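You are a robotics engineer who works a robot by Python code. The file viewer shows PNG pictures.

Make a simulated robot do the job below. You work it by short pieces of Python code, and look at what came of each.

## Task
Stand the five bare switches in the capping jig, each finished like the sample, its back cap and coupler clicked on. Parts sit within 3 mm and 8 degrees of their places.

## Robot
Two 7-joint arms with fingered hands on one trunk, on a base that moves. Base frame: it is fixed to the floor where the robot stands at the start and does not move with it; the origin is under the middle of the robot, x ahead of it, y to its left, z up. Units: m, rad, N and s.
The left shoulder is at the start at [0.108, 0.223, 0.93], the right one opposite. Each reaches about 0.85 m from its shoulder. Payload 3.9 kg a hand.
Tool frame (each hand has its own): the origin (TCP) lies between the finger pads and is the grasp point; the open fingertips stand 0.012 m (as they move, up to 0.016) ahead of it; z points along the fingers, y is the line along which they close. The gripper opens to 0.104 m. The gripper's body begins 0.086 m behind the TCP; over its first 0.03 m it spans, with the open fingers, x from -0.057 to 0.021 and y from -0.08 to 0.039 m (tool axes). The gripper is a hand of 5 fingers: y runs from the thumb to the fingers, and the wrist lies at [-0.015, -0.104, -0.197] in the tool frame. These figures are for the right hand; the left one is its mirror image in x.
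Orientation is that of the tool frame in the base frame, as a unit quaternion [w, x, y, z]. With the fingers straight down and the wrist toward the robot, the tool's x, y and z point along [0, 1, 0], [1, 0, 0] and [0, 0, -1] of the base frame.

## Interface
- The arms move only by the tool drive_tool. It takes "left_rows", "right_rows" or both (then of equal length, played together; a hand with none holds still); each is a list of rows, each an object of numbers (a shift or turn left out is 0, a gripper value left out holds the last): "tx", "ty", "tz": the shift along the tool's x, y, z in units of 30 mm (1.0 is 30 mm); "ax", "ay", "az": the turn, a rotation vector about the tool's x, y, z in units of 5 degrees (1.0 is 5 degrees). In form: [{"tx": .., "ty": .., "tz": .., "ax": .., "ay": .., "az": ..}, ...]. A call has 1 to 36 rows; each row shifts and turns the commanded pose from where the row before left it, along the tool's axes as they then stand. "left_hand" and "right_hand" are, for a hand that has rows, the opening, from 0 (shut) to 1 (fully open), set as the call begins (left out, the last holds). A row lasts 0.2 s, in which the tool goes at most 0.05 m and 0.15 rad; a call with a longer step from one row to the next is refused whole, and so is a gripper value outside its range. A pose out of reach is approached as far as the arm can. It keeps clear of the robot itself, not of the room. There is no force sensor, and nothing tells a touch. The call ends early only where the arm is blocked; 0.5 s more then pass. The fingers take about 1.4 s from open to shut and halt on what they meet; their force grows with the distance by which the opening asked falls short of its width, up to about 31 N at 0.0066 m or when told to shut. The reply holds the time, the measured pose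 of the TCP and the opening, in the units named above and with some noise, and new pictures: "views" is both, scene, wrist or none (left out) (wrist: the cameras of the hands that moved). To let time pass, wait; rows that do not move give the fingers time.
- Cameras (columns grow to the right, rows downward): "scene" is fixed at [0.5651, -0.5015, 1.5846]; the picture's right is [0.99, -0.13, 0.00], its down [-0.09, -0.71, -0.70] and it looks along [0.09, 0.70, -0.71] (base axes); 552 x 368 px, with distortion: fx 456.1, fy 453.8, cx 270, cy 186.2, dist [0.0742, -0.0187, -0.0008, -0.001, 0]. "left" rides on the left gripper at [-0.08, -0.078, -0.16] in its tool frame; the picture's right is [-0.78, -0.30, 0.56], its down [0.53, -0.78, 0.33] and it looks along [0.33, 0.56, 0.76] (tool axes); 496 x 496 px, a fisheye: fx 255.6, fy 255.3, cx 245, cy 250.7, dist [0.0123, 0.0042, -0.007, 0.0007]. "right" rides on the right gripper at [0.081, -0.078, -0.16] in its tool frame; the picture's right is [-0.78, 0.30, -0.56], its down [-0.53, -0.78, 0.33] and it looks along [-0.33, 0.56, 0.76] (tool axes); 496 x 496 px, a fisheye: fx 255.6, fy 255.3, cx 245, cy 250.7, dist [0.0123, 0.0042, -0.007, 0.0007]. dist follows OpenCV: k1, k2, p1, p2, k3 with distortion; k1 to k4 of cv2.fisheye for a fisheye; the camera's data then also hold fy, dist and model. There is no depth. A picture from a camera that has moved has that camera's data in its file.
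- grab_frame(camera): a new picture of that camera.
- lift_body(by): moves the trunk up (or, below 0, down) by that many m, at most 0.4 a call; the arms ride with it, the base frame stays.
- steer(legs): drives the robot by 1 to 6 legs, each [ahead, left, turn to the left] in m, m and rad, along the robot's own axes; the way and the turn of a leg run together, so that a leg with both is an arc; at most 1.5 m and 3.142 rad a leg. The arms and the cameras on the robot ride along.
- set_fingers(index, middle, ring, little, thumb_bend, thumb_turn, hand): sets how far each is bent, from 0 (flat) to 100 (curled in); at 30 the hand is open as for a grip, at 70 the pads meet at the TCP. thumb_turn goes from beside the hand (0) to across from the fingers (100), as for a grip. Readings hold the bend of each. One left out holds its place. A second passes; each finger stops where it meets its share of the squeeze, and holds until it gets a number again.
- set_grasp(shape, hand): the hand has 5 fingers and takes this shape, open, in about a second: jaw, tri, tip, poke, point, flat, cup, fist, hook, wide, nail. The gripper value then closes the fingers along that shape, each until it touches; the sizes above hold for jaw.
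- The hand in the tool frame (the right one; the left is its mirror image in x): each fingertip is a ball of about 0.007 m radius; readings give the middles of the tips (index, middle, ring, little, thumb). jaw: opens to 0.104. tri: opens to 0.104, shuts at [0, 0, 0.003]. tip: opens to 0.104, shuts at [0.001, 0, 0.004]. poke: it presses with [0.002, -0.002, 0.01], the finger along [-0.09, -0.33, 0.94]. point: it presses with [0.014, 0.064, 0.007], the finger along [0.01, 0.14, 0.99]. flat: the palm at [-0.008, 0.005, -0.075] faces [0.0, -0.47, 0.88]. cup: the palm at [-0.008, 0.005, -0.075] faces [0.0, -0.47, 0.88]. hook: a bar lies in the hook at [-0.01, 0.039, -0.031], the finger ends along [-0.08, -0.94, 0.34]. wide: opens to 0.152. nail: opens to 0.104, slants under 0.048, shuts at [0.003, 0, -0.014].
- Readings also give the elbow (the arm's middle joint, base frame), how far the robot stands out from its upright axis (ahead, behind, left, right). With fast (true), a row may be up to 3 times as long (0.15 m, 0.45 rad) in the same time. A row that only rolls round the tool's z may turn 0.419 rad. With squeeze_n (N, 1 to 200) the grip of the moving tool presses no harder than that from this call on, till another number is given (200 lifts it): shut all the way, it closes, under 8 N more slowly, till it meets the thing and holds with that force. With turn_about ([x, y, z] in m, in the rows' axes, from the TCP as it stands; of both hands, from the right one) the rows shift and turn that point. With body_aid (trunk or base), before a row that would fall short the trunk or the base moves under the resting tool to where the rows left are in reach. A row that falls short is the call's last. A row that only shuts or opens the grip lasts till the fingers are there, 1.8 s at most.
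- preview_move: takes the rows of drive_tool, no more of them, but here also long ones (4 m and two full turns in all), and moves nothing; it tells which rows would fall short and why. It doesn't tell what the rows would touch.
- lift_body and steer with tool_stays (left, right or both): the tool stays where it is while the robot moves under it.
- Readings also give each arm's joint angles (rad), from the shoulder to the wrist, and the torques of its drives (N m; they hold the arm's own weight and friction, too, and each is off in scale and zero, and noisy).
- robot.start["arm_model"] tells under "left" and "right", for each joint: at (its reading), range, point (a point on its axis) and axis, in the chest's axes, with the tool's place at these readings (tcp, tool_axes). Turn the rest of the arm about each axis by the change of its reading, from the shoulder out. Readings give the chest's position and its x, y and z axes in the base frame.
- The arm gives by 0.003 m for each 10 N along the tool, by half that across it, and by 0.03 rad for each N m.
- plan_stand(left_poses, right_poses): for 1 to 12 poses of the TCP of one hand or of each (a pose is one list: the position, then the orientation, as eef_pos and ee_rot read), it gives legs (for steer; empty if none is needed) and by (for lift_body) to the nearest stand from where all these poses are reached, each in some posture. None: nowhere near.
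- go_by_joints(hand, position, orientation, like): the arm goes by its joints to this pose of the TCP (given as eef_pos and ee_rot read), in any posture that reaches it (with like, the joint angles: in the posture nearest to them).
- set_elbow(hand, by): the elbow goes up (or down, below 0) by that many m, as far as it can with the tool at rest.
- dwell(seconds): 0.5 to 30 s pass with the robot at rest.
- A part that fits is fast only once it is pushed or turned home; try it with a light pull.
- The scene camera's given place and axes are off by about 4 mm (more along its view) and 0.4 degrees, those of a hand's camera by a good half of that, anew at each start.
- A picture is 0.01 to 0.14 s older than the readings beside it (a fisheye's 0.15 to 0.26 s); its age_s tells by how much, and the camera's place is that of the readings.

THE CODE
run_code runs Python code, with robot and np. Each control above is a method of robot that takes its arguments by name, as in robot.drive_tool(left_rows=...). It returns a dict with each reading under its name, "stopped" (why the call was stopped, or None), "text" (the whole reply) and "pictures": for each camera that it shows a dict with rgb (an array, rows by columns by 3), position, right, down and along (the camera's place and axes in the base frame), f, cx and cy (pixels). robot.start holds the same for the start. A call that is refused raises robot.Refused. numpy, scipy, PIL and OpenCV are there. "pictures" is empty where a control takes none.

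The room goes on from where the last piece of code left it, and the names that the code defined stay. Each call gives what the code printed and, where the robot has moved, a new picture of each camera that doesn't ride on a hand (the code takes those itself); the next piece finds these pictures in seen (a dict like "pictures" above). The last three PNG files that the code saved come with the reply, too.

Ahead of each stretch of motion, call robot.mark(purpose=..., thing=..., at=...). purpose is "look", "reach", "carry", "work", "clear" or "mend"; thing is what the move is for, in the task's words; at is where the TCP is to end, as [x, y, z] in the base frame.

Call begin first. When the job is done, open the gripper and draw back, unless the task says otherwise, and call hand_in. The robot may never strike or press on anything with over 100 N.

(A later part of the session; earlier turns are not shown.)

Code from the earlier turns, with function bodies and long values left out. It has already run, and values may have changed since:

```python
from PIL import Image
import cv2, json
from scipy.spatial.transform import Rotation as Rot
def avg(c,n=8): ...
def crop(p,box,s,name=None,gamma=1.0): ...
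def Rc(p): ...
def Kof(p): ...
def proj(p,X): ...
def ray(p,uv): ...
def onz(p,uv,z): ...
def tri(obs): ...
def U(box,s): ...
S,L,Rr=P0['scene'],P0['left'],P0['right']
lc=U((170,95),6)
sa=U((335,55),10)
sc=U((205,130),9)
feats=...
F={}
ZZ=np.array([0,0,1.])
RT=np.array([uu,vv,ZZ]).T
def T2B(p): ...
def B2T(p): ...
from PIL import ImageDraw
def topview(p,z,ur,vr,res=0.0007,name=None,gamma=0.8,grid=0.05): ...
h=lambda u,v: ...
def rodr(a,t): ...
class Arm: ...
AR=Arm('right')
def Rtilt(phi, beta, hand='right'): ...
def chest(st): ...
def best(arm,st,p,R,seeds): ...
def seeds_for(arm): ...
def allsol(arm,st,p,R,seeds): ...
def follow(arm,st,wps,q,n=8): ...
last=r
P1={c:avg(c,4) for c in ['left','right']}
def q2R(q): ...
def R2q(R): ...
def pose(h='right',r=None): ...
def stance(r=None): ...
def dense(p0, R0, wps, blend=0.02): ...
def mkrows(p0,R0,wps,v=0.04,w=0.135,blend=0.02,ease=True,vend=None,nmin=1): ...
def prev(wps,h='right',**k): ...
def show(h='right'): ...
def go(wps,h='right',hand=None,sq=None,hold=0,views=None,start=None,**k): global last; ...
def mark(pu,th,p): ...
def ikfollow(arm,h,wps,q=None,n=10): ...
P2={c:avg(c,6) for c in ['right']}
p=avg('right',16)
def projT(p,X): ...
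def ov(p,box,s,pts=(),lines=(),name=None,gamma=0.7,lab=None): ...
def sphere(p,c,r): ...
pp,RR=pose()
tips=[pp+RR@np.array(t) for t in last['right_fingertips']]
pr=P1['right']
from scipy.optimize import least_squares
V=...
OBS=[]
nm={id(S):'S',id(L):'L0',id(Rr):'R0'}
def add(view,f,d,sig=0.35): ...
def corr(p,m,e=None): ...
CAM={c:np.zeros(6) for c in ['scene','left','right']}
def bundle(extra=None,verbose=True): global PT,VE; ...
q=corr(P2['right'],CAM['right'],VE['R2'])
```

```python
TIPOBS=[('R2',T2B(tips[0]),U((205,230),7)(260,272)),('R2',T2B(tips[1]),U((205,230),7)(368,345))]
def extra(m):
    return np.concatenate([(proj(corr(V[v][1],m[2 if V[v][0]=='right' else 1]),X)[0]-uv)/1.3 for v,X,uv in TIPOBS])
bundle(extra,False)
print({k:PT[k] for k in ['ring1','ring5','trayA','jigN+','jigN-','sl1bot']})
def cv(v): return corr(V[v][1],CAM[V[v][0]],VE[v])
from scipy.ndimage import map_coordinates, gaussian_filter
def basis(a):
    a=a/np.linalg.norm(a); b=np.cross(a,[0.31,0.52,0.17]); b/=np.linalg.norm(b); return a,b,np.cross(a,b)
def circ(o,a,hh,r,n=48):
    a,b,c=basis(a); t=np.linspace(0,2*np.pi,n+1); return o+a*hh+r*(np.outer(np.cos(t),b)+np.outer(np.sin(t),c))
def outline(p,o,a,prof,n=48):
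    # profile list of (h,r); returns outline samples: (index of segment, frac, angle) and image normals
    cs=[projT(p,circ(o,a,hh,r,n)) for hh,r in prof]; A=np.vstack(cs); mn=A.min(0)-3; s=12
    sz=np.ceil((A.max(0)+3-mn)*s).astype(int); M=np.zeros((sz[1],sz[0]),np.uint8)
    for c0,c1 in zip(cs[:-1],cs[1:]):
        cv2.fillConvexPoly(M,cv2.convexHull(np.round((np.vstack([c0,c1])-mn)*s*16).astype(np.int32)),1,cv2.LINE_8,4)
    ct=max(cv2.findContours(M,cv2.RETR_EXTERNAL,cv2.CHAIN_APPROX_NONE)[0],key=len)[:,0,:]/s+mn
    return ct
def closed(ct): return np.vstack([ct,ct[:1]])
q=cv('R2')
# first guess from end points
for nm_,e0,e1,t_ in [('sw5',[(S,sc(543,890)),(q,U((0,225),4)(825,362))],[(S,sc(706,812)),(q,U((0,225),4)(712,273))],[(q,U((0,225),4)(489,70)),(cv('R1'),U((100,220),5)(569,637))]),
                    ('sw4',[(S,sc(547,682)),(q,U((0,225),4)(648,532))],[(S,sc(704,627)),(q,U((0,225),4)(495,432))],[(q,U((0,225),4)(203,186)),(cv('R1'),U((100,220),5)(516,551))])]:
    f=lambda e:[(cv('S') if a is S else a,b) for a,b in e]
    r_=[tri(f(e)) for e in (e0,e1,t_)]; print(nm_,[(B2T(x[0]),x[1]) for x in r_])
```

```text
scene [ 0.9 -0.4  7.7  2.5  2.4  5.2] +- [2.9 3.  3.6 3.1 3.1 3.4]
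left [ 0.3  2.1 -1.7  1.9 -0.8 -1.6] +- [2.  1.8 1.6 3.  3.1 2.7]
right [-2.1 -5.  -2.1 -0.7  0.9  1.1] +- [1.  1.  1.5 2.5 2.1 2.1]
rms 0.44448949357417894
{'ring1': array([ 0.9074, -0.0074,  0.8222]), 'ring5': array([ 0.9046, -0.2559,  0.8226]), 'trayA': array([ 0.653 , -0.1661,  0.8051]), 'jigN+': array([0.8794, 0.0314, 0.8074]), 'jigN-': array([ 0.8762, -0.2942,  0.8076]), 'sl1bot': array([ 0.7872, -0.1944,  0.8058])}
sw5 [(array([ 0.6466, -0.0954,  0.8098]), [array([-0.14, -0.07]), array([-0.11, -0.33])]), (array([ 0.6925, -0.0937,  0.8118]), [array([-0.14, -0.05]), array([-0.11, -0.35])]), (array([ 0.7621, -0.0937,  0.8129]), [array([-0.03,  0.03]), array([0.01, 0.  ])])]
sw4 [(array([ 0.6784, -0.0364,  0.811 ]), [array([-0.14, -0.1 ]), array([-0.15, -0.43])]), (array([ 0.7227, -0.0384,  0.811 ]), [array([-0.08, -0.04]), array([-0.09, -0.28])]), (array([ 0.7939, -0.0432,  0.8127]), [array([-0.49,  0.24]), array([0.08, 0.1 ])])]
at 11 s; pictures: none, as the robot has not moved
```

```python
def rays(p,uv):
    uv=np.atleast_2d(np.array(uv,float))
    if p['model']=='fisheye':
        a=(uv[:,0]-p['cx'])/p['f'];b=(uv[:,1]-p['cy'])/p['fy'];td=np.hypot(a,b)+1e-12;th=td.copy();k=p['dist']
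        for i in range(10): th=td/(1+k[0]*th**2+k[1]*th**4+k[2]*th**6+k[3]*th**8)
        d=np.c_[a/td*np.sin(th),b/td*np.sin(th),np.cos(th)]
    else:
        n=cv2.undistortPoints(uv.reshape(-1,1,2),Kof(p),np.array(p['dist']))[:,0]; d=np.c_[n,np.ones(len(n))]
    d=d@Rc(p).T@RT; return B2T(p['position']),d/np.linalg.norm(d,axis=1)[:,None]
def sdf2(H,Rr_,prof):
    pr=np.array(prof,float); poly=np.vstack([[pr[0,0],-pr[0,1]],pr,[pr[-1,0],-pr[-1,1]]])
    d=np.full(H.shape,1e9)
    for a,b in zip(poly[:-1],poly[1:]):
        e=b-a; t=np.clip(((H-a[0])*e[0]+(Rr_-a[1])*e[1])/(e@e+1e-18),0,1)
        d=np.minimum(d,np.hypot(H-a[0]-t*e[0],Rr_-a[1]-t*e[1]))
    ins=(H>pr[0,0])&(H<pr[-1,0])&(Rr_<np.interp(H,pr[:,0]+np.arange(len(pr))*1e-9,pr[:,1]))
    return np.where(ins,-d,d)
def raydist(c,D,o,a,prof):
    a=a/np.linalg.norm(a); pr=np.array(prof); mid=o+a*(pr[0,0]+pr[-1,0])/2; half=np.hypot((pr[-1,0]-pr[0,0])/2,pr[:,1].max())+0.002
    t0=D@(mid-c); w=half
    for n in (41,11,11):
        T=t0[:,None]+np.linspace(-w,w,n)[None]; X=c+D[:,None,:]*T[...,None]-o; H=X@a; R_=np.sqrt(np.maximum((X*X).sum(-1)-H*H,0))
        s=sdf2(H,R_,prof); j=s.argmin(1); t0=T[np.arange(len(T)),j]; w=2*w/(n-1)
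    return s.min(1),t0
def gray(p):
    if 'g' not in p: p['g']=p['rgb'].astype(np.float32).mean(2)
    return p['g']
def green(p):
    if 'gm' not in p:
        a=p['rgb'].astype(np.float32); m=((a[...,1]-a[...,2])>0.30*a[...,1])&(a[...,1]>a[...,0]*1.06)&(a[...,1]>35); p['gm']=m.astype(np.float32)
    return p['gm']
def edges(p,ct,pol=1,rng=2.5,step=1.0,thr=10,img=None):
    ct=closed(ct); s=np.r_[0,np.cumsum(np.linalg.norm(np.diff(ct,axis=0),axis=1))]; t=np.arange(0,s[-1],step)
    f=lambda t:np.c_[np.interp(t%s[-1],s,ct[:,0]),np.interp(t%s[-1],s,ct[:,1])]
    Pt=f(t); T=f(t+0.8)-f(t-0.8); T/=np.linalg.norm(T,axis=1)[:,None]+1e-9; N=np.c_[T[:,1],-T[:,0]]
    if np.sum(ct[:-1,0]*ct[1:,1]-ct[1:,0]*ct[:-1,1])<0: N=-N
    o=np.arange(-rng-0.6,rng+0.61,0.1); Q=Pt[:,None]+N[:,None]*o[None,:,None]
    I=map_coordinates(gray(p) if img is None else img,[Q[...,1],Q[...,0]],order=3,mode='nearest'); G=(I[:,10:]-I[:,:-10]); G=np.abs(G) if pol==0 else G*pol; oo=o[5:-5]
    j=G.argmax(1); ok=(G.max(1)>thr)&(j>0)&(j<len(oo)-1)
    E=Pt+N*oo[j][:,None]
    return E[ok],G.max(1)[ok]
def fitrev(views,model,x0,sig,pol=1,rngs=(3,2,1.5),thr=10,keep=None,prior=None,verbose=True):
    # model(x, view index) -> (origin, axis, profile) in table frame
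    x=np.array(x0,float); x0=x.copy(); sig=np.array(sig,float)
    for rg in rngs:
        Es=[]
        for i,p in enumerate(views):
            o,a,pr=model(x,i); E,g=edges(p,outline(p,o,a,pr),pol,rg,thr=thr)
            c,D=rays(p,E)
            if keep is not None and len(E):
                s,t=raydist(c,D,o,a,pr); X=c+D*t[:,None]; k=keep(i,E,X,(X-o)@(a/np.linalg.norm(a))); E=E[k];D=D[k]
            Es.append((E,c,D))
        def res(x):
            out=[]
            for i,(p,(E,c,D)) in enumerate(zip(views,Es)):
                if not len(E): continue
                s,t=raydist(c,D,*model(x,i)); out.append(s/t*p['f']/0.3)
            out.append((x-x0)/sig)
            return np.concatenate(out)
        s=least_squares(lambda y:res(x0+y*sig),(x-x0)/sig+0.0,loss='cauchy',f_scale=1.5,diff_step=None,x_scale=1.0,max_nfev=25,jac=lambda y:np.array([(res(x0+(y+0.01*e)*sig)-res(x0+(y-0.01*e)*sig))/0.02 for e in np.eye(len(y))]).T)
        x=x0+s.x*sig
    sd=np.sqrt(np.diag(np.linalg.pinv(s.jac.T@s.jac)))*sig
    if verbose: print('fit',x.round(5),'sd',(sd*1000).round(2),'n',[len(e[0]) for e in Es],'med',round(float(np.median(np.abs(s.fun)))*0.3,2))
    return x,[e[0] for e in Es]
def panel(ims,name):
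    W=sum(i.width for i in ims)+6*len(ims);Hh=max(i.height for i in ims);o=Image.new('RGB',(W,Hh),'white');x=0
    for i in ims:o.paste(i,(x,0));x+=i.width+6
    o.save(name)
def showfit(views,model,x,Es=None,name='a.png',size=480,gamma=0.6,pad=8):
    ims=[]
    for i,p in enumerate(views):
        ct=outline(p,*model(x,i)); c=(ct.max(0)+ct.min(0))/2; hw=(ct.max(0)-ct.min(0)).max()/2+pad
        ims.append(ov(p,(c[0]-hw,c[1]-hw,c[0]+hw,c[1]+hw),size/2/hw,pts=[] if Es is None else Es[i],lines=[closed(ct)],gamma=gamma))
    if name: panel(ims,name)
    return ims
def msw(x,i):
    a=np.array([np.cos(x[3]),np.sin(x[3]),x[4]])
    return x[:3],a,[(-x[5],x[6]),(-0.022,x[7]),(-0.016,x[8]),(0,x[8])]
vs=[cv('R2'),cv('S'),cv('L0'),cv('R0'),cv('R1')]
x,Es=fitrev(vs[:4],msw,[0.7227,-0.0384,0.811,-0.05,0.02,0.046,0.009,0.0105,0.0115],[.003,.003,.003,.1,.1,.004,.002,.002,.002],thr=15)
showfit(vs[:3],msw,x,Es)
```

```text
fit [ 0.723  -0.0387  0.8114 -0.0569  0.0455  0.0464  0.0093  0.0099  0.0108] sd [0.11 0.06 0.23 2.24 7.94 0.15 0.07 0.09 0.05] n [137, 47, 62, 50] med 0.12
at 11 s; pictures: a.png
```

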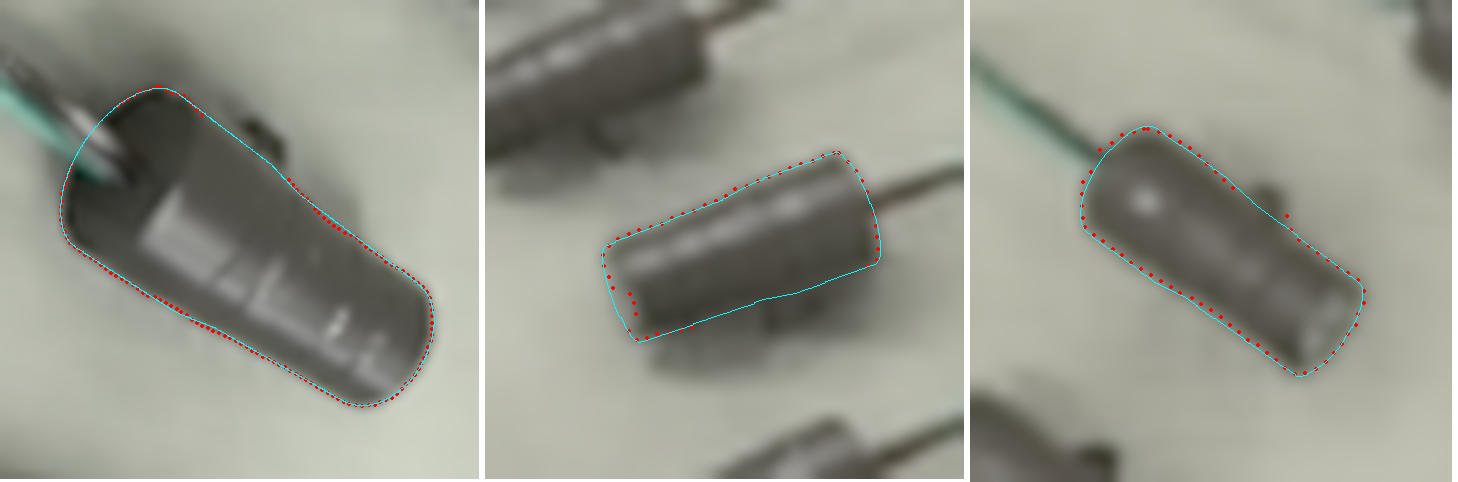

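```python
PSW=[(-0.0464,0.0093),(-0.024,0.0097),(-0.018,0.0109),(0,0.0109)]
def msw2(x,i): return x[:3],np.array([np.cos(x[3]),np.sin(x[3]),x[4]]),PSW
SW={};ims=[]
for k,g in {5:(0.6925,-0.0937,0.0),4:(0.723,-0.0387,-0.05),3:(0.715,0.018,0.0),2:(0.722,0.068,0),1:(0.687,0.154,0.35)}.items():
    vv2=[cv('S'),cv('L0'),cv('R0')]+([cv('R2')] if k>1 else [])+([cv('R1')] if k<5 else [])
    x,Es=fitrev(vv2,msw2,[g[0],g[1],0.8112,g[2],0.02],[.003,.003,.001,.1,.015],thr=15,rngs=(4,2.5,1.5)); SW[k]=x
    ims.append(showfit(vv2[-1:],msw2,x,Es[-1:],None,size=300)[0])
panel(ims,'a.png')
# lug positions
q=cv('R2')
for k,uv in {4:(577,408),3:(491,655),2:(376,855)}.items():
    o,a,_=msw2(SW[k],0); print(k,B2T(onz(q,U((0,225),4)(*uv),0.806))-o,B2T(onz(q,U((0,225),4)(*uv),0.811))-o)
```

```text
fit [ 0.6924 -0.0942  0.8111  0.0226  0.0407] sd [0.09 0.08 0.14 2.55 3.61] n [47, 68, 55, 124] med 0.12
fit [ 0.723  -0.0387  0.8112 -0.0592  0.038 ] sd [0.08 0.06 0.14 1.93 3.37] n [46, 62, 50, 137, 49] med 0.15
fit [0.7166 0.0165 0.8117 0.0106 0.0459] sd [0.08 0.07 0.14 2.35 3.41] n [49, 65, 49, 114, 50] med 0.15
fit [ 0.7241  0.0658  0.8119 -0.0456  0.0483] sd [0.08 0.09 0.15 2.79 3.69] n [47, 61, 47, 114, 52] med 0.17
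fit [0.6841 0.1536 0.8129 0.359  0.0872] sd [ 0.21  0.16  0.43  5.59 14.81] n [32, 63, 44, 45] med 0.19
4 [-0.0184 -0.0135 -0.0052] [-0.015  -0.0126 -0.0002]
3 [-0.0178 -0.0142 -0.0057] [-0.0143 -0.0148 -0.0007]
2 [-0.018  -0.0145 -0.0059] [-0.0148 -0.0164 -0.0009]
at 11 s; pictures: a.png
```

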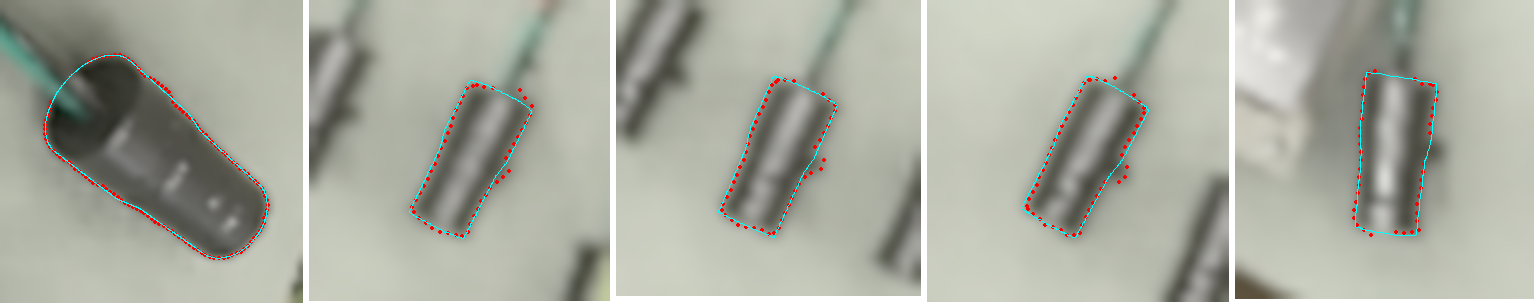

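```python
GAM=28
def swgrasp(k,top=0.005,zi=0.8092):
    x=SW[k]; R=Rtilt(np.degrees(x[3]),-GAM); a=np.array([np.cos(x[3]),np.sin(x[3]),0])
    idx=x[:3]-a*top; idx[2]=zi
    return idx-R@np.array([0.0094,-0.0007,0.0048]),R
pg,Rg=swgrasp(5); print(pg)
mark('reach','bare switch',pg)
go([(pg+[0,0,0.025],Rg),(pg,Rg)],v=0.02,vend=0.008,blend=0.008)
def shot(c='right',n=4):
    p=avg(c,n); return corr(p,CAM[c])
def look(p,X,hw,s,name=None,gamma=0.65,**k):
    c=projT(p,X)[0]; return ov(p,(c[0]-hw,c[1]-hw,c[0]+hw,c[1]+hw),s,name=name,gamma=gamma,**k)
raw=avg('right',4); q=corr(raw,CAM['right']); V['R3']=('right',raw); R3r=last
pp,RR=pose(); tips=[pp+RR@np.array(t) for t in last['right_fingertips']]
look(q,pg,70,7,'a.png',lines=[closed(outline(q,*msw2(SW[5],0)))]+[sphere(q,tips[i],0.007) for i in (0,1,4)])
crop(q,(0,0,496,496),2,'b.png',0.8)
```

```text
[ 0.6813 -0.0952  0.8179]
right t 13.3 stopped None p [ 0.6816 -0.0943  0.819 ] w 0.0433 q [1.552, 0.503, -2.276, 1.564, -1.56, 1.641, -0.681]
   rows 6 err mm [0.3 0.9 1.1] deg [-0.15  0.18  0.38]
at 13 s; pictures: scene, a.png, b.png
```

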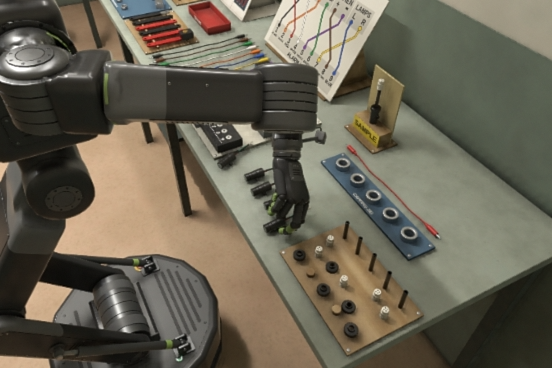

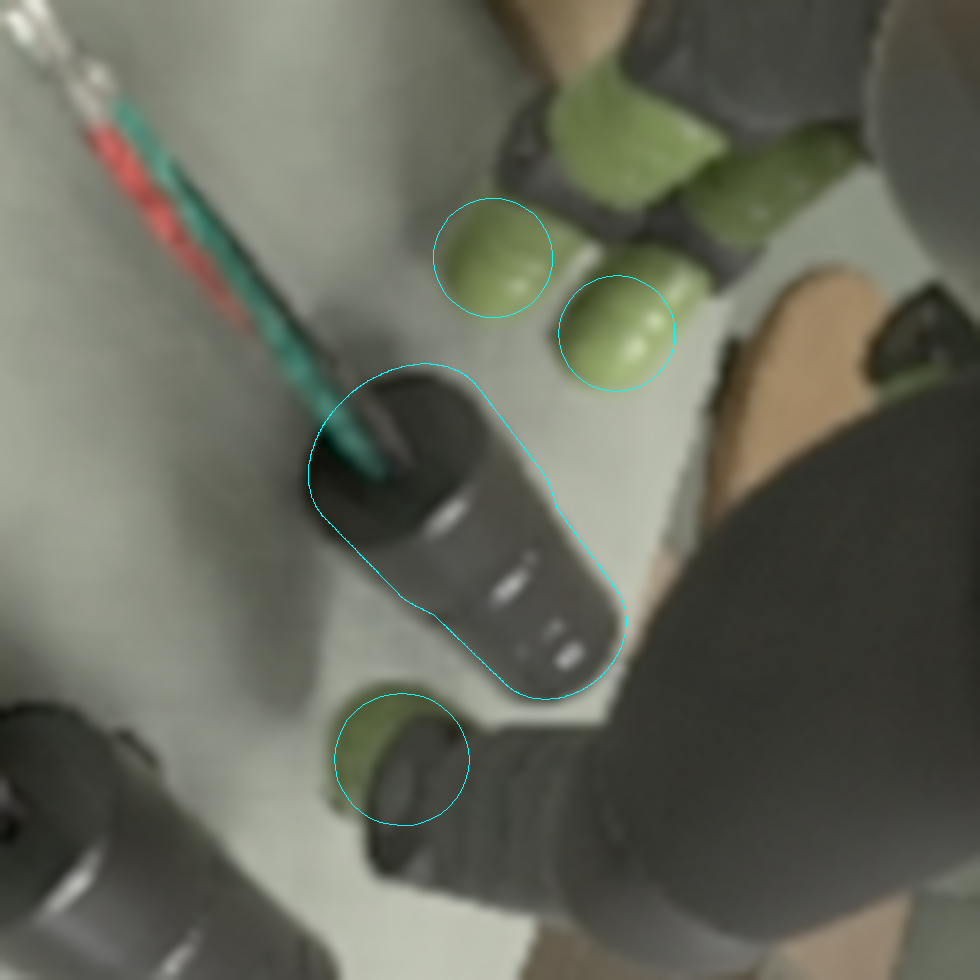

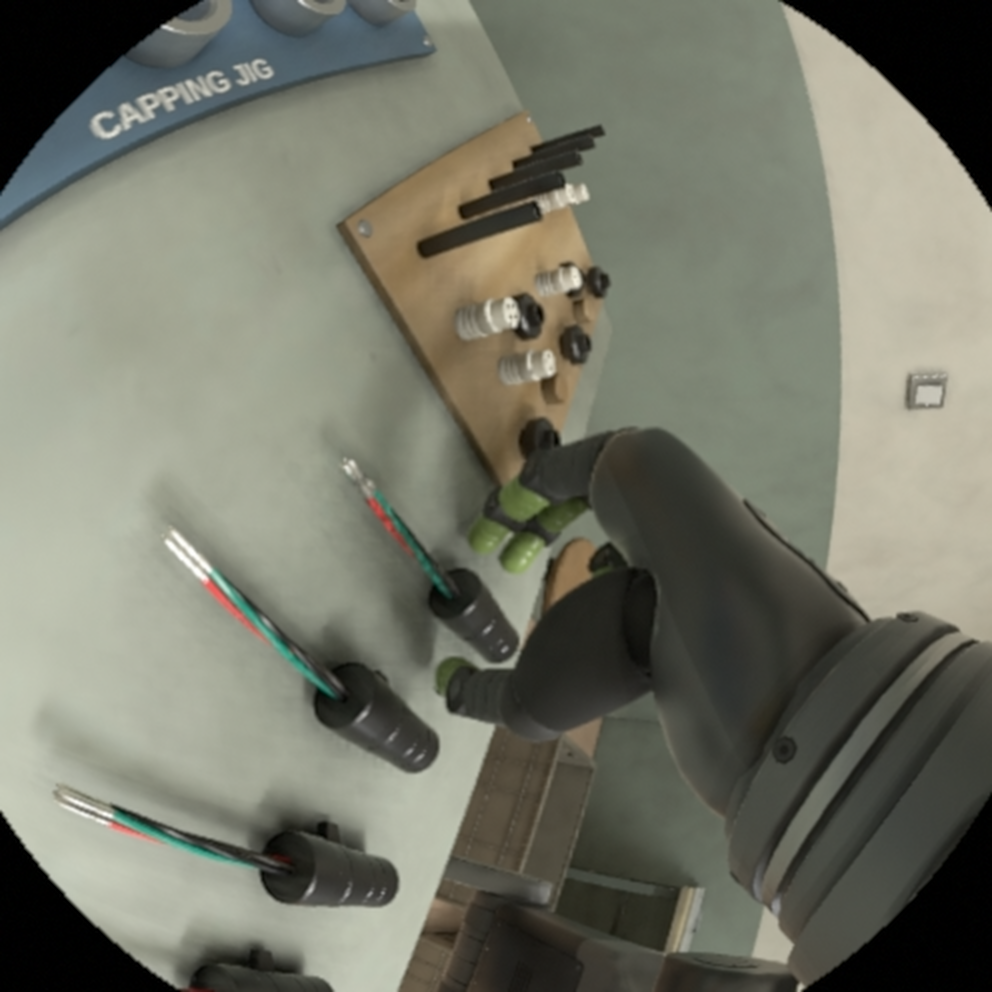

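```python
mark('reach','bare switch',pg)
pp,RR=pose()
go([(pp+[0,0,-0.001],RR)],hand=0.0,sq=18,hold=4)
print(last['right_fingertips'],last['right_bend'])
q=shot(); G5=last
look(q,pg,70,7,'a.png',lines=[closed(outline(q,*msw2(SW[5],0)))])
```

```text
right t 14.7 stopped None p [ 0.6813 -0.0943  0.8186] w 0.014 q [1.55, 0.503, -2.276, 1.564, -1.56, 1.641, -0.679]
   rows 5 err mm [-0.3  0.   0.6] deg [0. 0. 0.]
[[0.0085, 0.0151, 0.0046], [-0.0087, 0.0122, 0.004], [-0.0251, -0.0066, -0.054], [-0.0357, -0.0087, -0.0622], [-0.0003, -0.0199, 0.0037]] [63.0, 66.0, 95.0, 96.0, 63.0, 100.0]
at 15 s; pictures: scene, a.png
```

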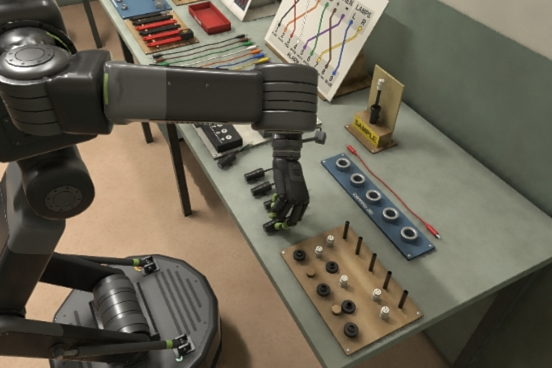

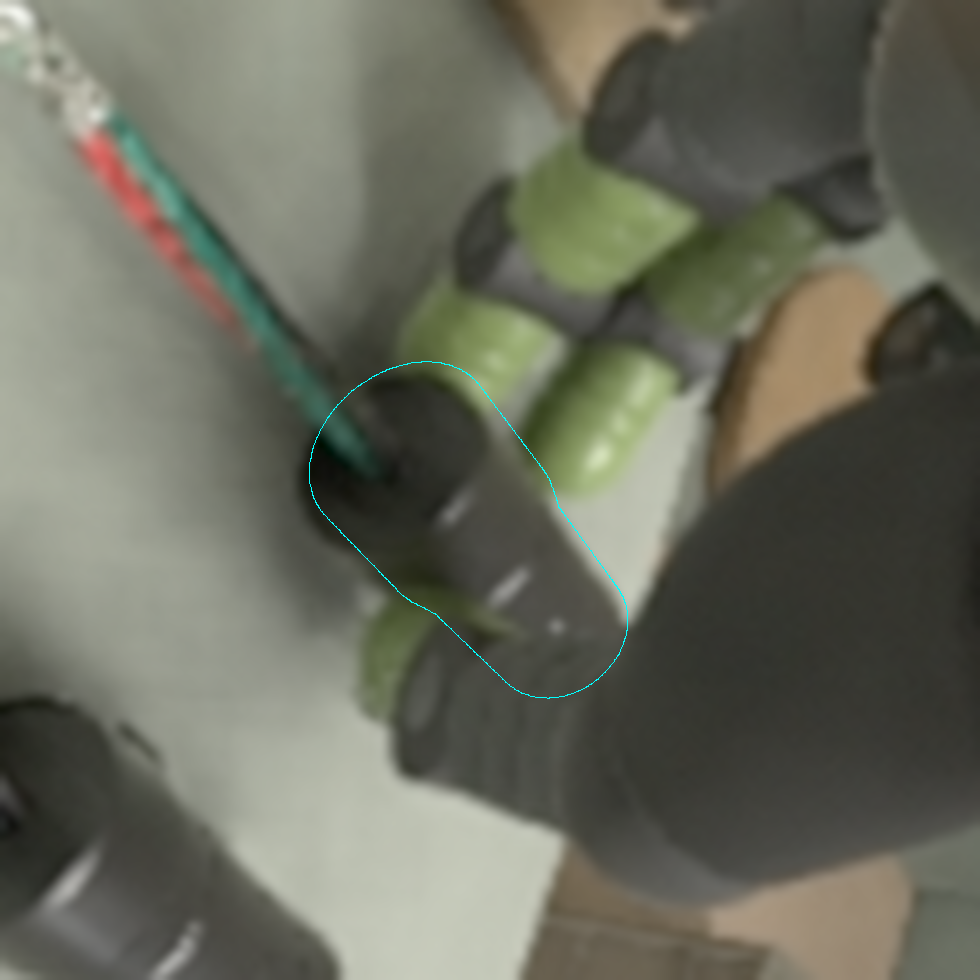

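```python
def handpts(kind='tri'):
    P_=[]
    def seg(a,b,r,n=4): 
        for t in np.linspace(0,1,n): P_.append(np.r_[np.array(a)*(1-t)+np.array(b)*t,r])
    for x in (-0.042,-0.02,0.005):
        seg((x,0.022,-0.085),(x,-0.045,-0.12),0.017)
    seg((-0.015,-0.045,-0.12),(-0.015,-0.104,-0.197),0.042); P_.append(np.array([-0.015,-0.104,-0.197,0.06]))
    P_.append(np.array([0.081,-0.078,-0.16,0.022]))
    for x,zz in ((-0.03,-0.022),(-0.047,-0.033)):
        seg((x,0.03,-0.07),(x,0.033,zz-0.008),0.01); seg((x,0.033,zz-0.008),(x,0.01,zz),0.009); seg((x,0.01,zz),(x+0.005,-0.008,-0.055),0.008)
    seg((0,-0.03,-0.01),(0,-0.05,-0.09),0.012,6)
    for x in (0.01,-0.01): seg((x,0.036,-0.012),(x,0.047,-0.04),0.009); seg((x,0.047,-0.04),(x,0.03,-0.075),0.01)
    return np.array(P_)
HP=handpts()
OB={}  # vertical cylinders: u,v,r,top
for i in range(5): OB['sl%d'%(i+1)]=(*PT['sl%dtop'%(i+1)][:2],0.004,0.858); OB['co%d'%(i+1)]=(*PT['co%d'%(i+1)][:2],0.008,0.83); OB['ring%d'%(i+1)]=(*PT['ring%d'%(i+1)][:2],0.018,0.823)
OB['sample']=(1.05,0.065,0.075,1.0)
def clear(wps,h='right',skip=(),start=None,blend=0.02):
    X,Q=dense(*(start or pose(h)),wps,blend); out={}
    H_=HP.copy()
    if h=='left': H_[:,0]*=-1
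    for i in list(range(0,len(X),6))+[len(X)-1]:
        W=X[i]+H_[:,:3]@Q[i].as_matrix().T
        out['table']=min(out.get('table',9),(W[:,2]-H_[:,3]).min()-0.80)
        for k,(a,b,r,t) in OB.items():
            if k in skip: continue
            d=np.hypot(np.maximum(np.hypot(W[:,0]-a,W[:,1]-b)-r,0),np.maximum(W[:,2]-t,0))-H_[:,3]; out[k]=min(out.get(k,9),d.min())
    return {k:round(float(v)*1000) for k,v in sorted(out.items(),key=lambda t:t[1])[:5]}
def inhand(o,a):
    pp,RR=pose(); return RR.T@(o-pp),RR.T@a/np.linalg.norm(a)
def upright(ot,at,Rn,top):
    # tool pose nearest to Rn that puts the held axis vertical with its origin at top
    a=Rn@at; k=np.cross(a,ZZ); R=Rot.from_rotvec(k/np.linalg.norm(k)*np.arccos(np.clip(a@ZZ,-1,1))).as_matrix()@Rn
    return np.array(top)-R@ot,R
o,a,_=msw2(SW[5],0); ot,at=inhand(o+[0,0.001,-0.0005],a); print(ot,at)
PHI=-35
p1,R1=upright(ot,at,Rtilt(PHI,60),np.r_[PT['ring5'][:2],0.8225+0.0464+0.014])
pp,RR=pose()
W=[(pp+[0,0,0.06],RR),((0.80,-0.16,0.935),Rtilt(-18,20)),(p1+[-0.005,0,0.03],R1),(p1,R1)]
print(clear(W+[(p1-[0,0,0.03],R1)])); print(clear([(p1-[0,0,0.03],R1)],start=(p1,R1)))
prev(W+[(p1-[0,0,0.03],R1)]); ikfollow(AR,'right',W,n=4)
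```

```text
[ 0.0136 -0.0007  0.0018] [ 0.8615  0.0068 -0.5077]
{'sl1': 4, 'table': 9, 'sl2': 11, 'ring4': 14, 'ring5': 17}
{'sl1': 4, 'table': 9, 'sl2': 11, 'ring4': 14, 'ring5': 17}
16 every row is in reach
right fingertips at the last pose, as now bent (base frame): [[0.934, 0.051, 0.848], [0.925, 0.056, 0.833], [0.873, 0.09, 0.849], [0.862, 0.095, 0.843], [0.938, 0.086, 0.84]]
[0.31, 0.28, 0.26, 0.25] [ 1.65  0.57 -2.21  1.67 -1.53  1.76 -0.68]
[0.28, 0.3, 0.32, 0.33] [ 1.75  0.75 -2.15  1.78 -1.97  1.68 -0.06]
[0.33, 0.33, 0.34, 0.35] [ 1.47  0.59 -2.2   1.31 -2.42  1.65  0.48]
[0.37, 0.38, 0.38, 0.38] [ 1.39  0.54 -2.18  1.21 -2.44  1.6   0.48]
at 15 s; pictures: scene
```

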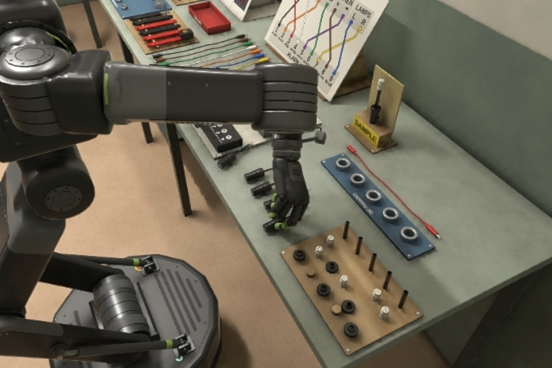

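```python
for ring in (5,4):
  for PHI in (-35,-45,-55,-65):
    p1,R1=upright(ot,at,Rtilt(PHI,60),np.r_[PT['ring%d'%ring][:2],0.8225+0.0464+0.014])
    c,C=stance(); q_,e=AR.ik(C.T@(p1-[0,0,0.03]-c),C.T@R1,np.array([1.39,0.54,-2.18,1.21,-2.44,1.6,0.48]),60,0.4)
    print(ring,PHI,clear([(p1-[0,0,0.03],R1)],start=(p1,R1)),round(AR.margin(q_),2),round(e,4))
```

```text
5 -35 {'sl1': 4, 'table': 9, 'sl2': 11, 'ring4': 14, 'ring5': 17} 0.4 0.0
5 -45 {'sl1': 8, 'table': 9, 'ring4': 15, 'ring5': 17, 'sl2': 28} 0.39 0.0
5 -55 {'table': 9, 'ring4': 16, 'ring5': 17, 'sl1': 20, 'ring3': 27} 0.37 0.0
5 -65 {'ring4': 6, 'table': 9, 'ring5': 17, 'ring3': 24, 'sample': 34} 0.28 0.0281
4 -35 {'table': 9, 'ring3': 14, 'ring4': 17, 'sl1': 23, 'ring5': 36} 0.37 0.0
4 -45 {'table': 9, 'ring3': 15, 'ring4': 17, 'ring2': 35, 'sl1': 35} 0.32 0.0
4 -55 {'table': 9, 'ring3': 15, 'ring4': 17, 'ring2': 27, 'sample': 38} 0.3 0.0
4 -65 {'sample': 2, 'ring3': 5, 'table': 9, 'ring4': 17, 'ring2': 24} 0.2 0.0321
at 15 s; pictures: none, as the robot has not moved
```

```python
PHI=-52
p1,R1=upright(ot,at,Rtilt(PHI,60),np.r_[PT['ring5'][:2],0.8225+0.0464+0.012])
pp,RR=pose()
W=[(pp+[0,0,0.06],RR),((0.80,-0.16,0.935),Rtilt(-26,20)),(p1+[-0.005,0,0.03],R1),(p1,R1)]
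print(clear(W)); prev(W+[(p1-[0,0,0.03],R1)])
mark('carry','bare switch',p1-[0,0,0.028])
go(W,v=0.035,w=0.12,vend=0.012)
print(last['right_fingertips'])
raw=avg('right',6); V['R4']=('right',raw); q=corr(raw,CAM['right']); s4=shot('scene',6); R4r=last
pp,RR=pose()
def ringl(p,k): return [projT(p,circ(PT['ring%d'%k],ZZ,0,r)) for r in (0.0105,0.0175)]
look(q,pp-[0,0,0.02],70,7,'a.png',lines=[closed(outline(q,pp+RR@ot,RR@at,PSW))]+ringl(q,5))
crop(q,(0,0,496,496),2,'b.png',0.8)
look(s4,pp-[0,0,0.0],50,9,'c.png',lines=[closed(outline(s4,pp+RR@ot,RR@at,PSW))]+ringl(s4,5))
```

```text
{'table': 15, 'sl1': 21, 'ring4': 32, 'ring5': 33, 'sl2': 36}
17 every row is in reach
right fingertips at the last pose, as now bent (base frame): [[0.929, 0.053, 0.845], [0.922, 0.061, 0.83], [0.883, 0.108, 0.846], [0.874, 0.116, 0.841], [0.943, 0.085, 0.838]]
right t 19.0 stopped None p [ 0.8981 -0.2534  0.8702] w 0.0125 q [1.37, 0.347, -2.241, 0.846, -2.122, 1.66, 0.482]
   rows 20 err mm [-0.7 -3.7  0.1] deg [ 0.1  -0.45 -0.24]
[[0.0079, 0.0141, 0.0042], [-0.0098, 0.0119, 0.0042], [-0.0249, -0.0048, -0.0658], [-0.0366, -0.0066, -0.0714], [-0.0029, -0.0159, 0.0032]]
at 19 s; pictures: scene, a.png, b.png, c.png
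```

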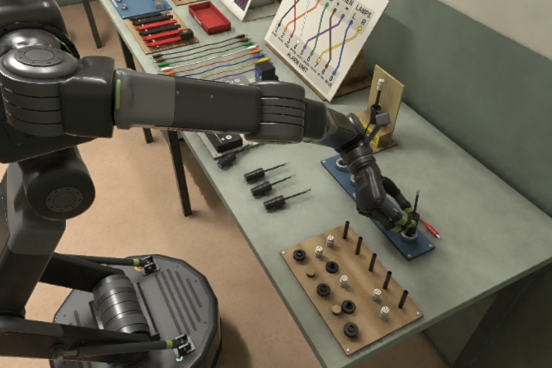

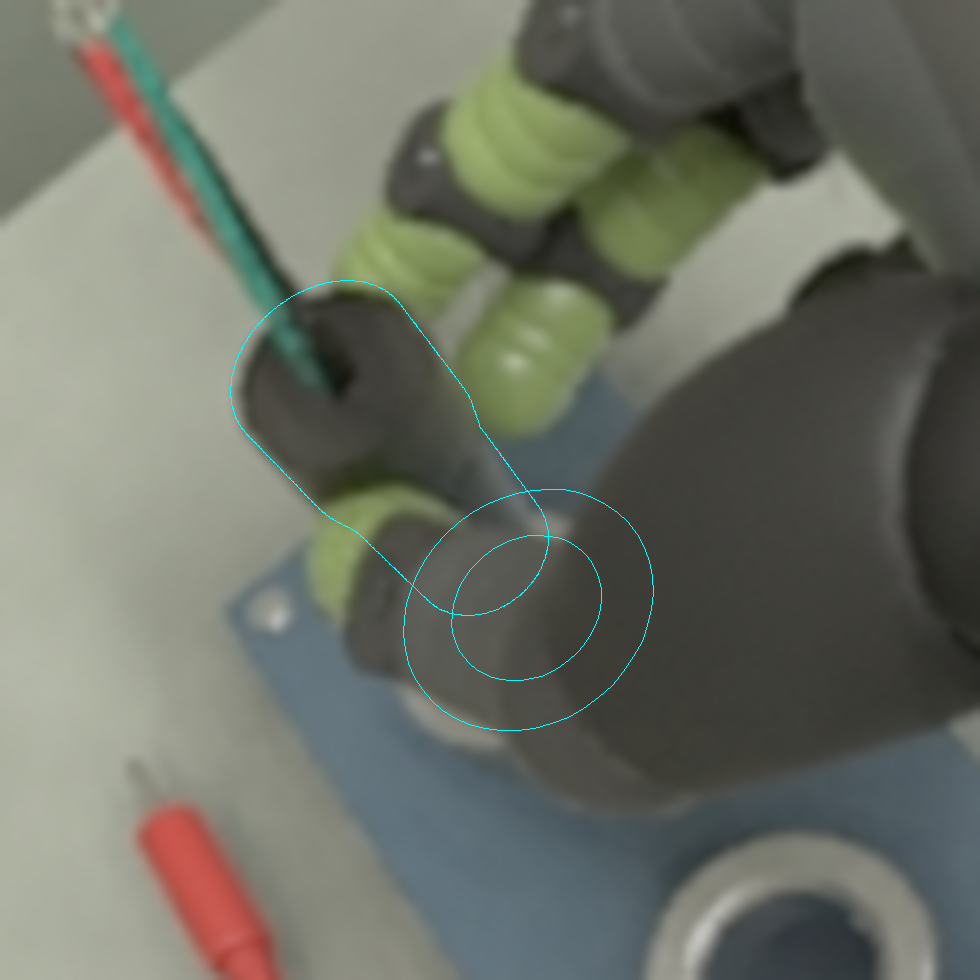

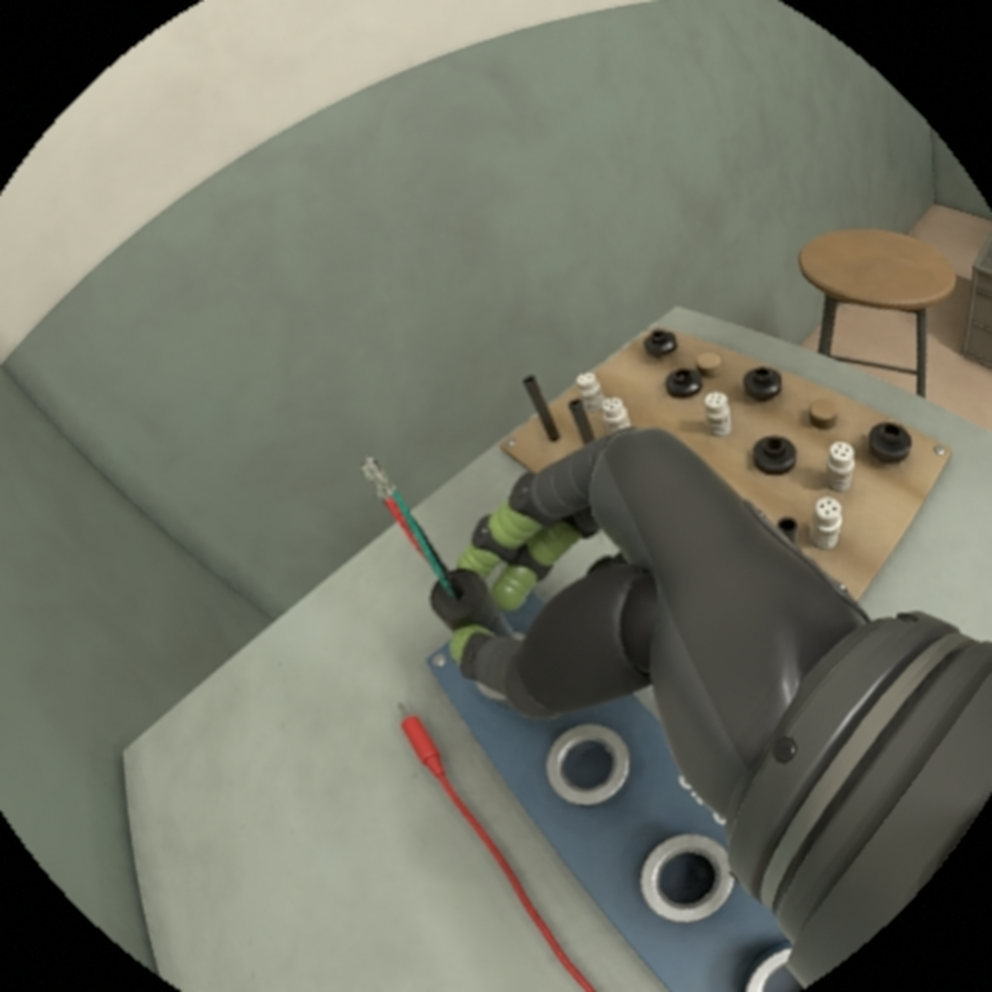

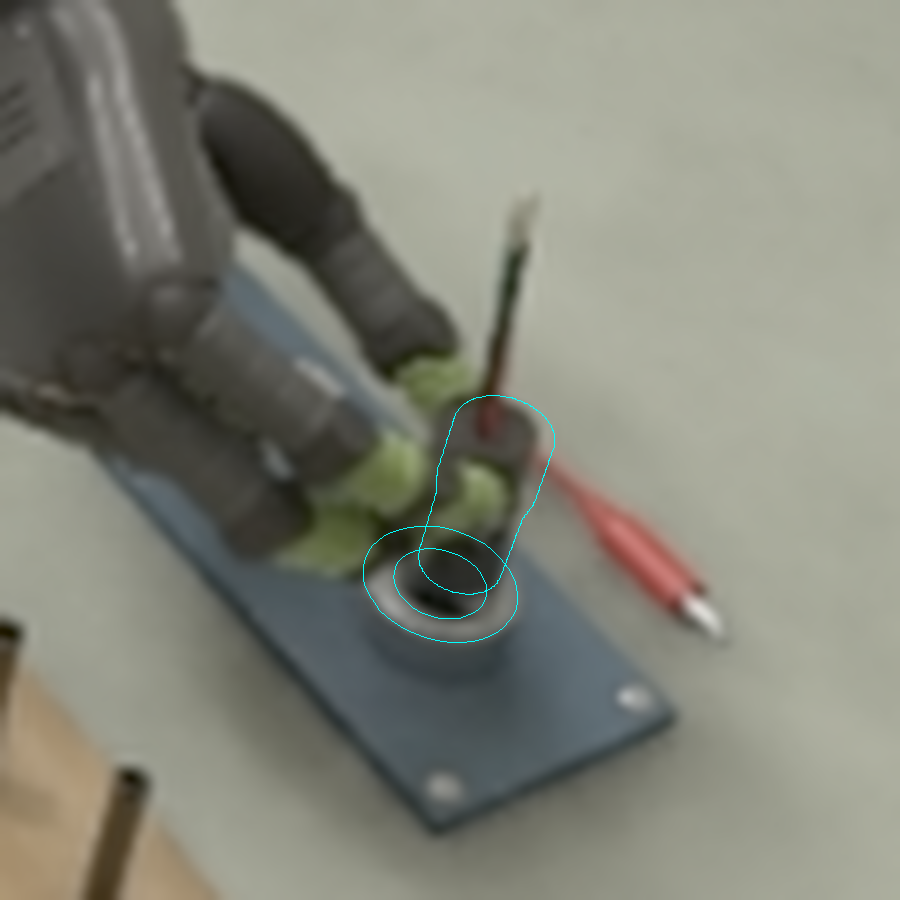

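```python
print(last['robot x, y, heading'],last['chest position'],G5['robot x, y, heading'],G5['chest position'])
def ovPT(q,box,s,name,gamma=0.7):
    ks=list(PT); return ov(q,box,s,pts=[projT(q,PT[k])[0] for k in ks],lab=ks,name=name,gamma=gamma)
ovPT(q,(245,150,485,305),5,'a.png'); ovPT(q,(205,310,405,496),6,'b.png')
q3=corr(V['R3'][1],CAM['right']); ovPT(q3,(160,10,320,230),5,'c.png')
```

```text
[0.2419, 0.2802, 0.365] [0.2189, 0.2736, 1.2204] [0.2419, 0.2802, 0.365] [0.2188, 0.2733, 1.2233]
at 19 s; pictures: a.png, b.png, c.png
```

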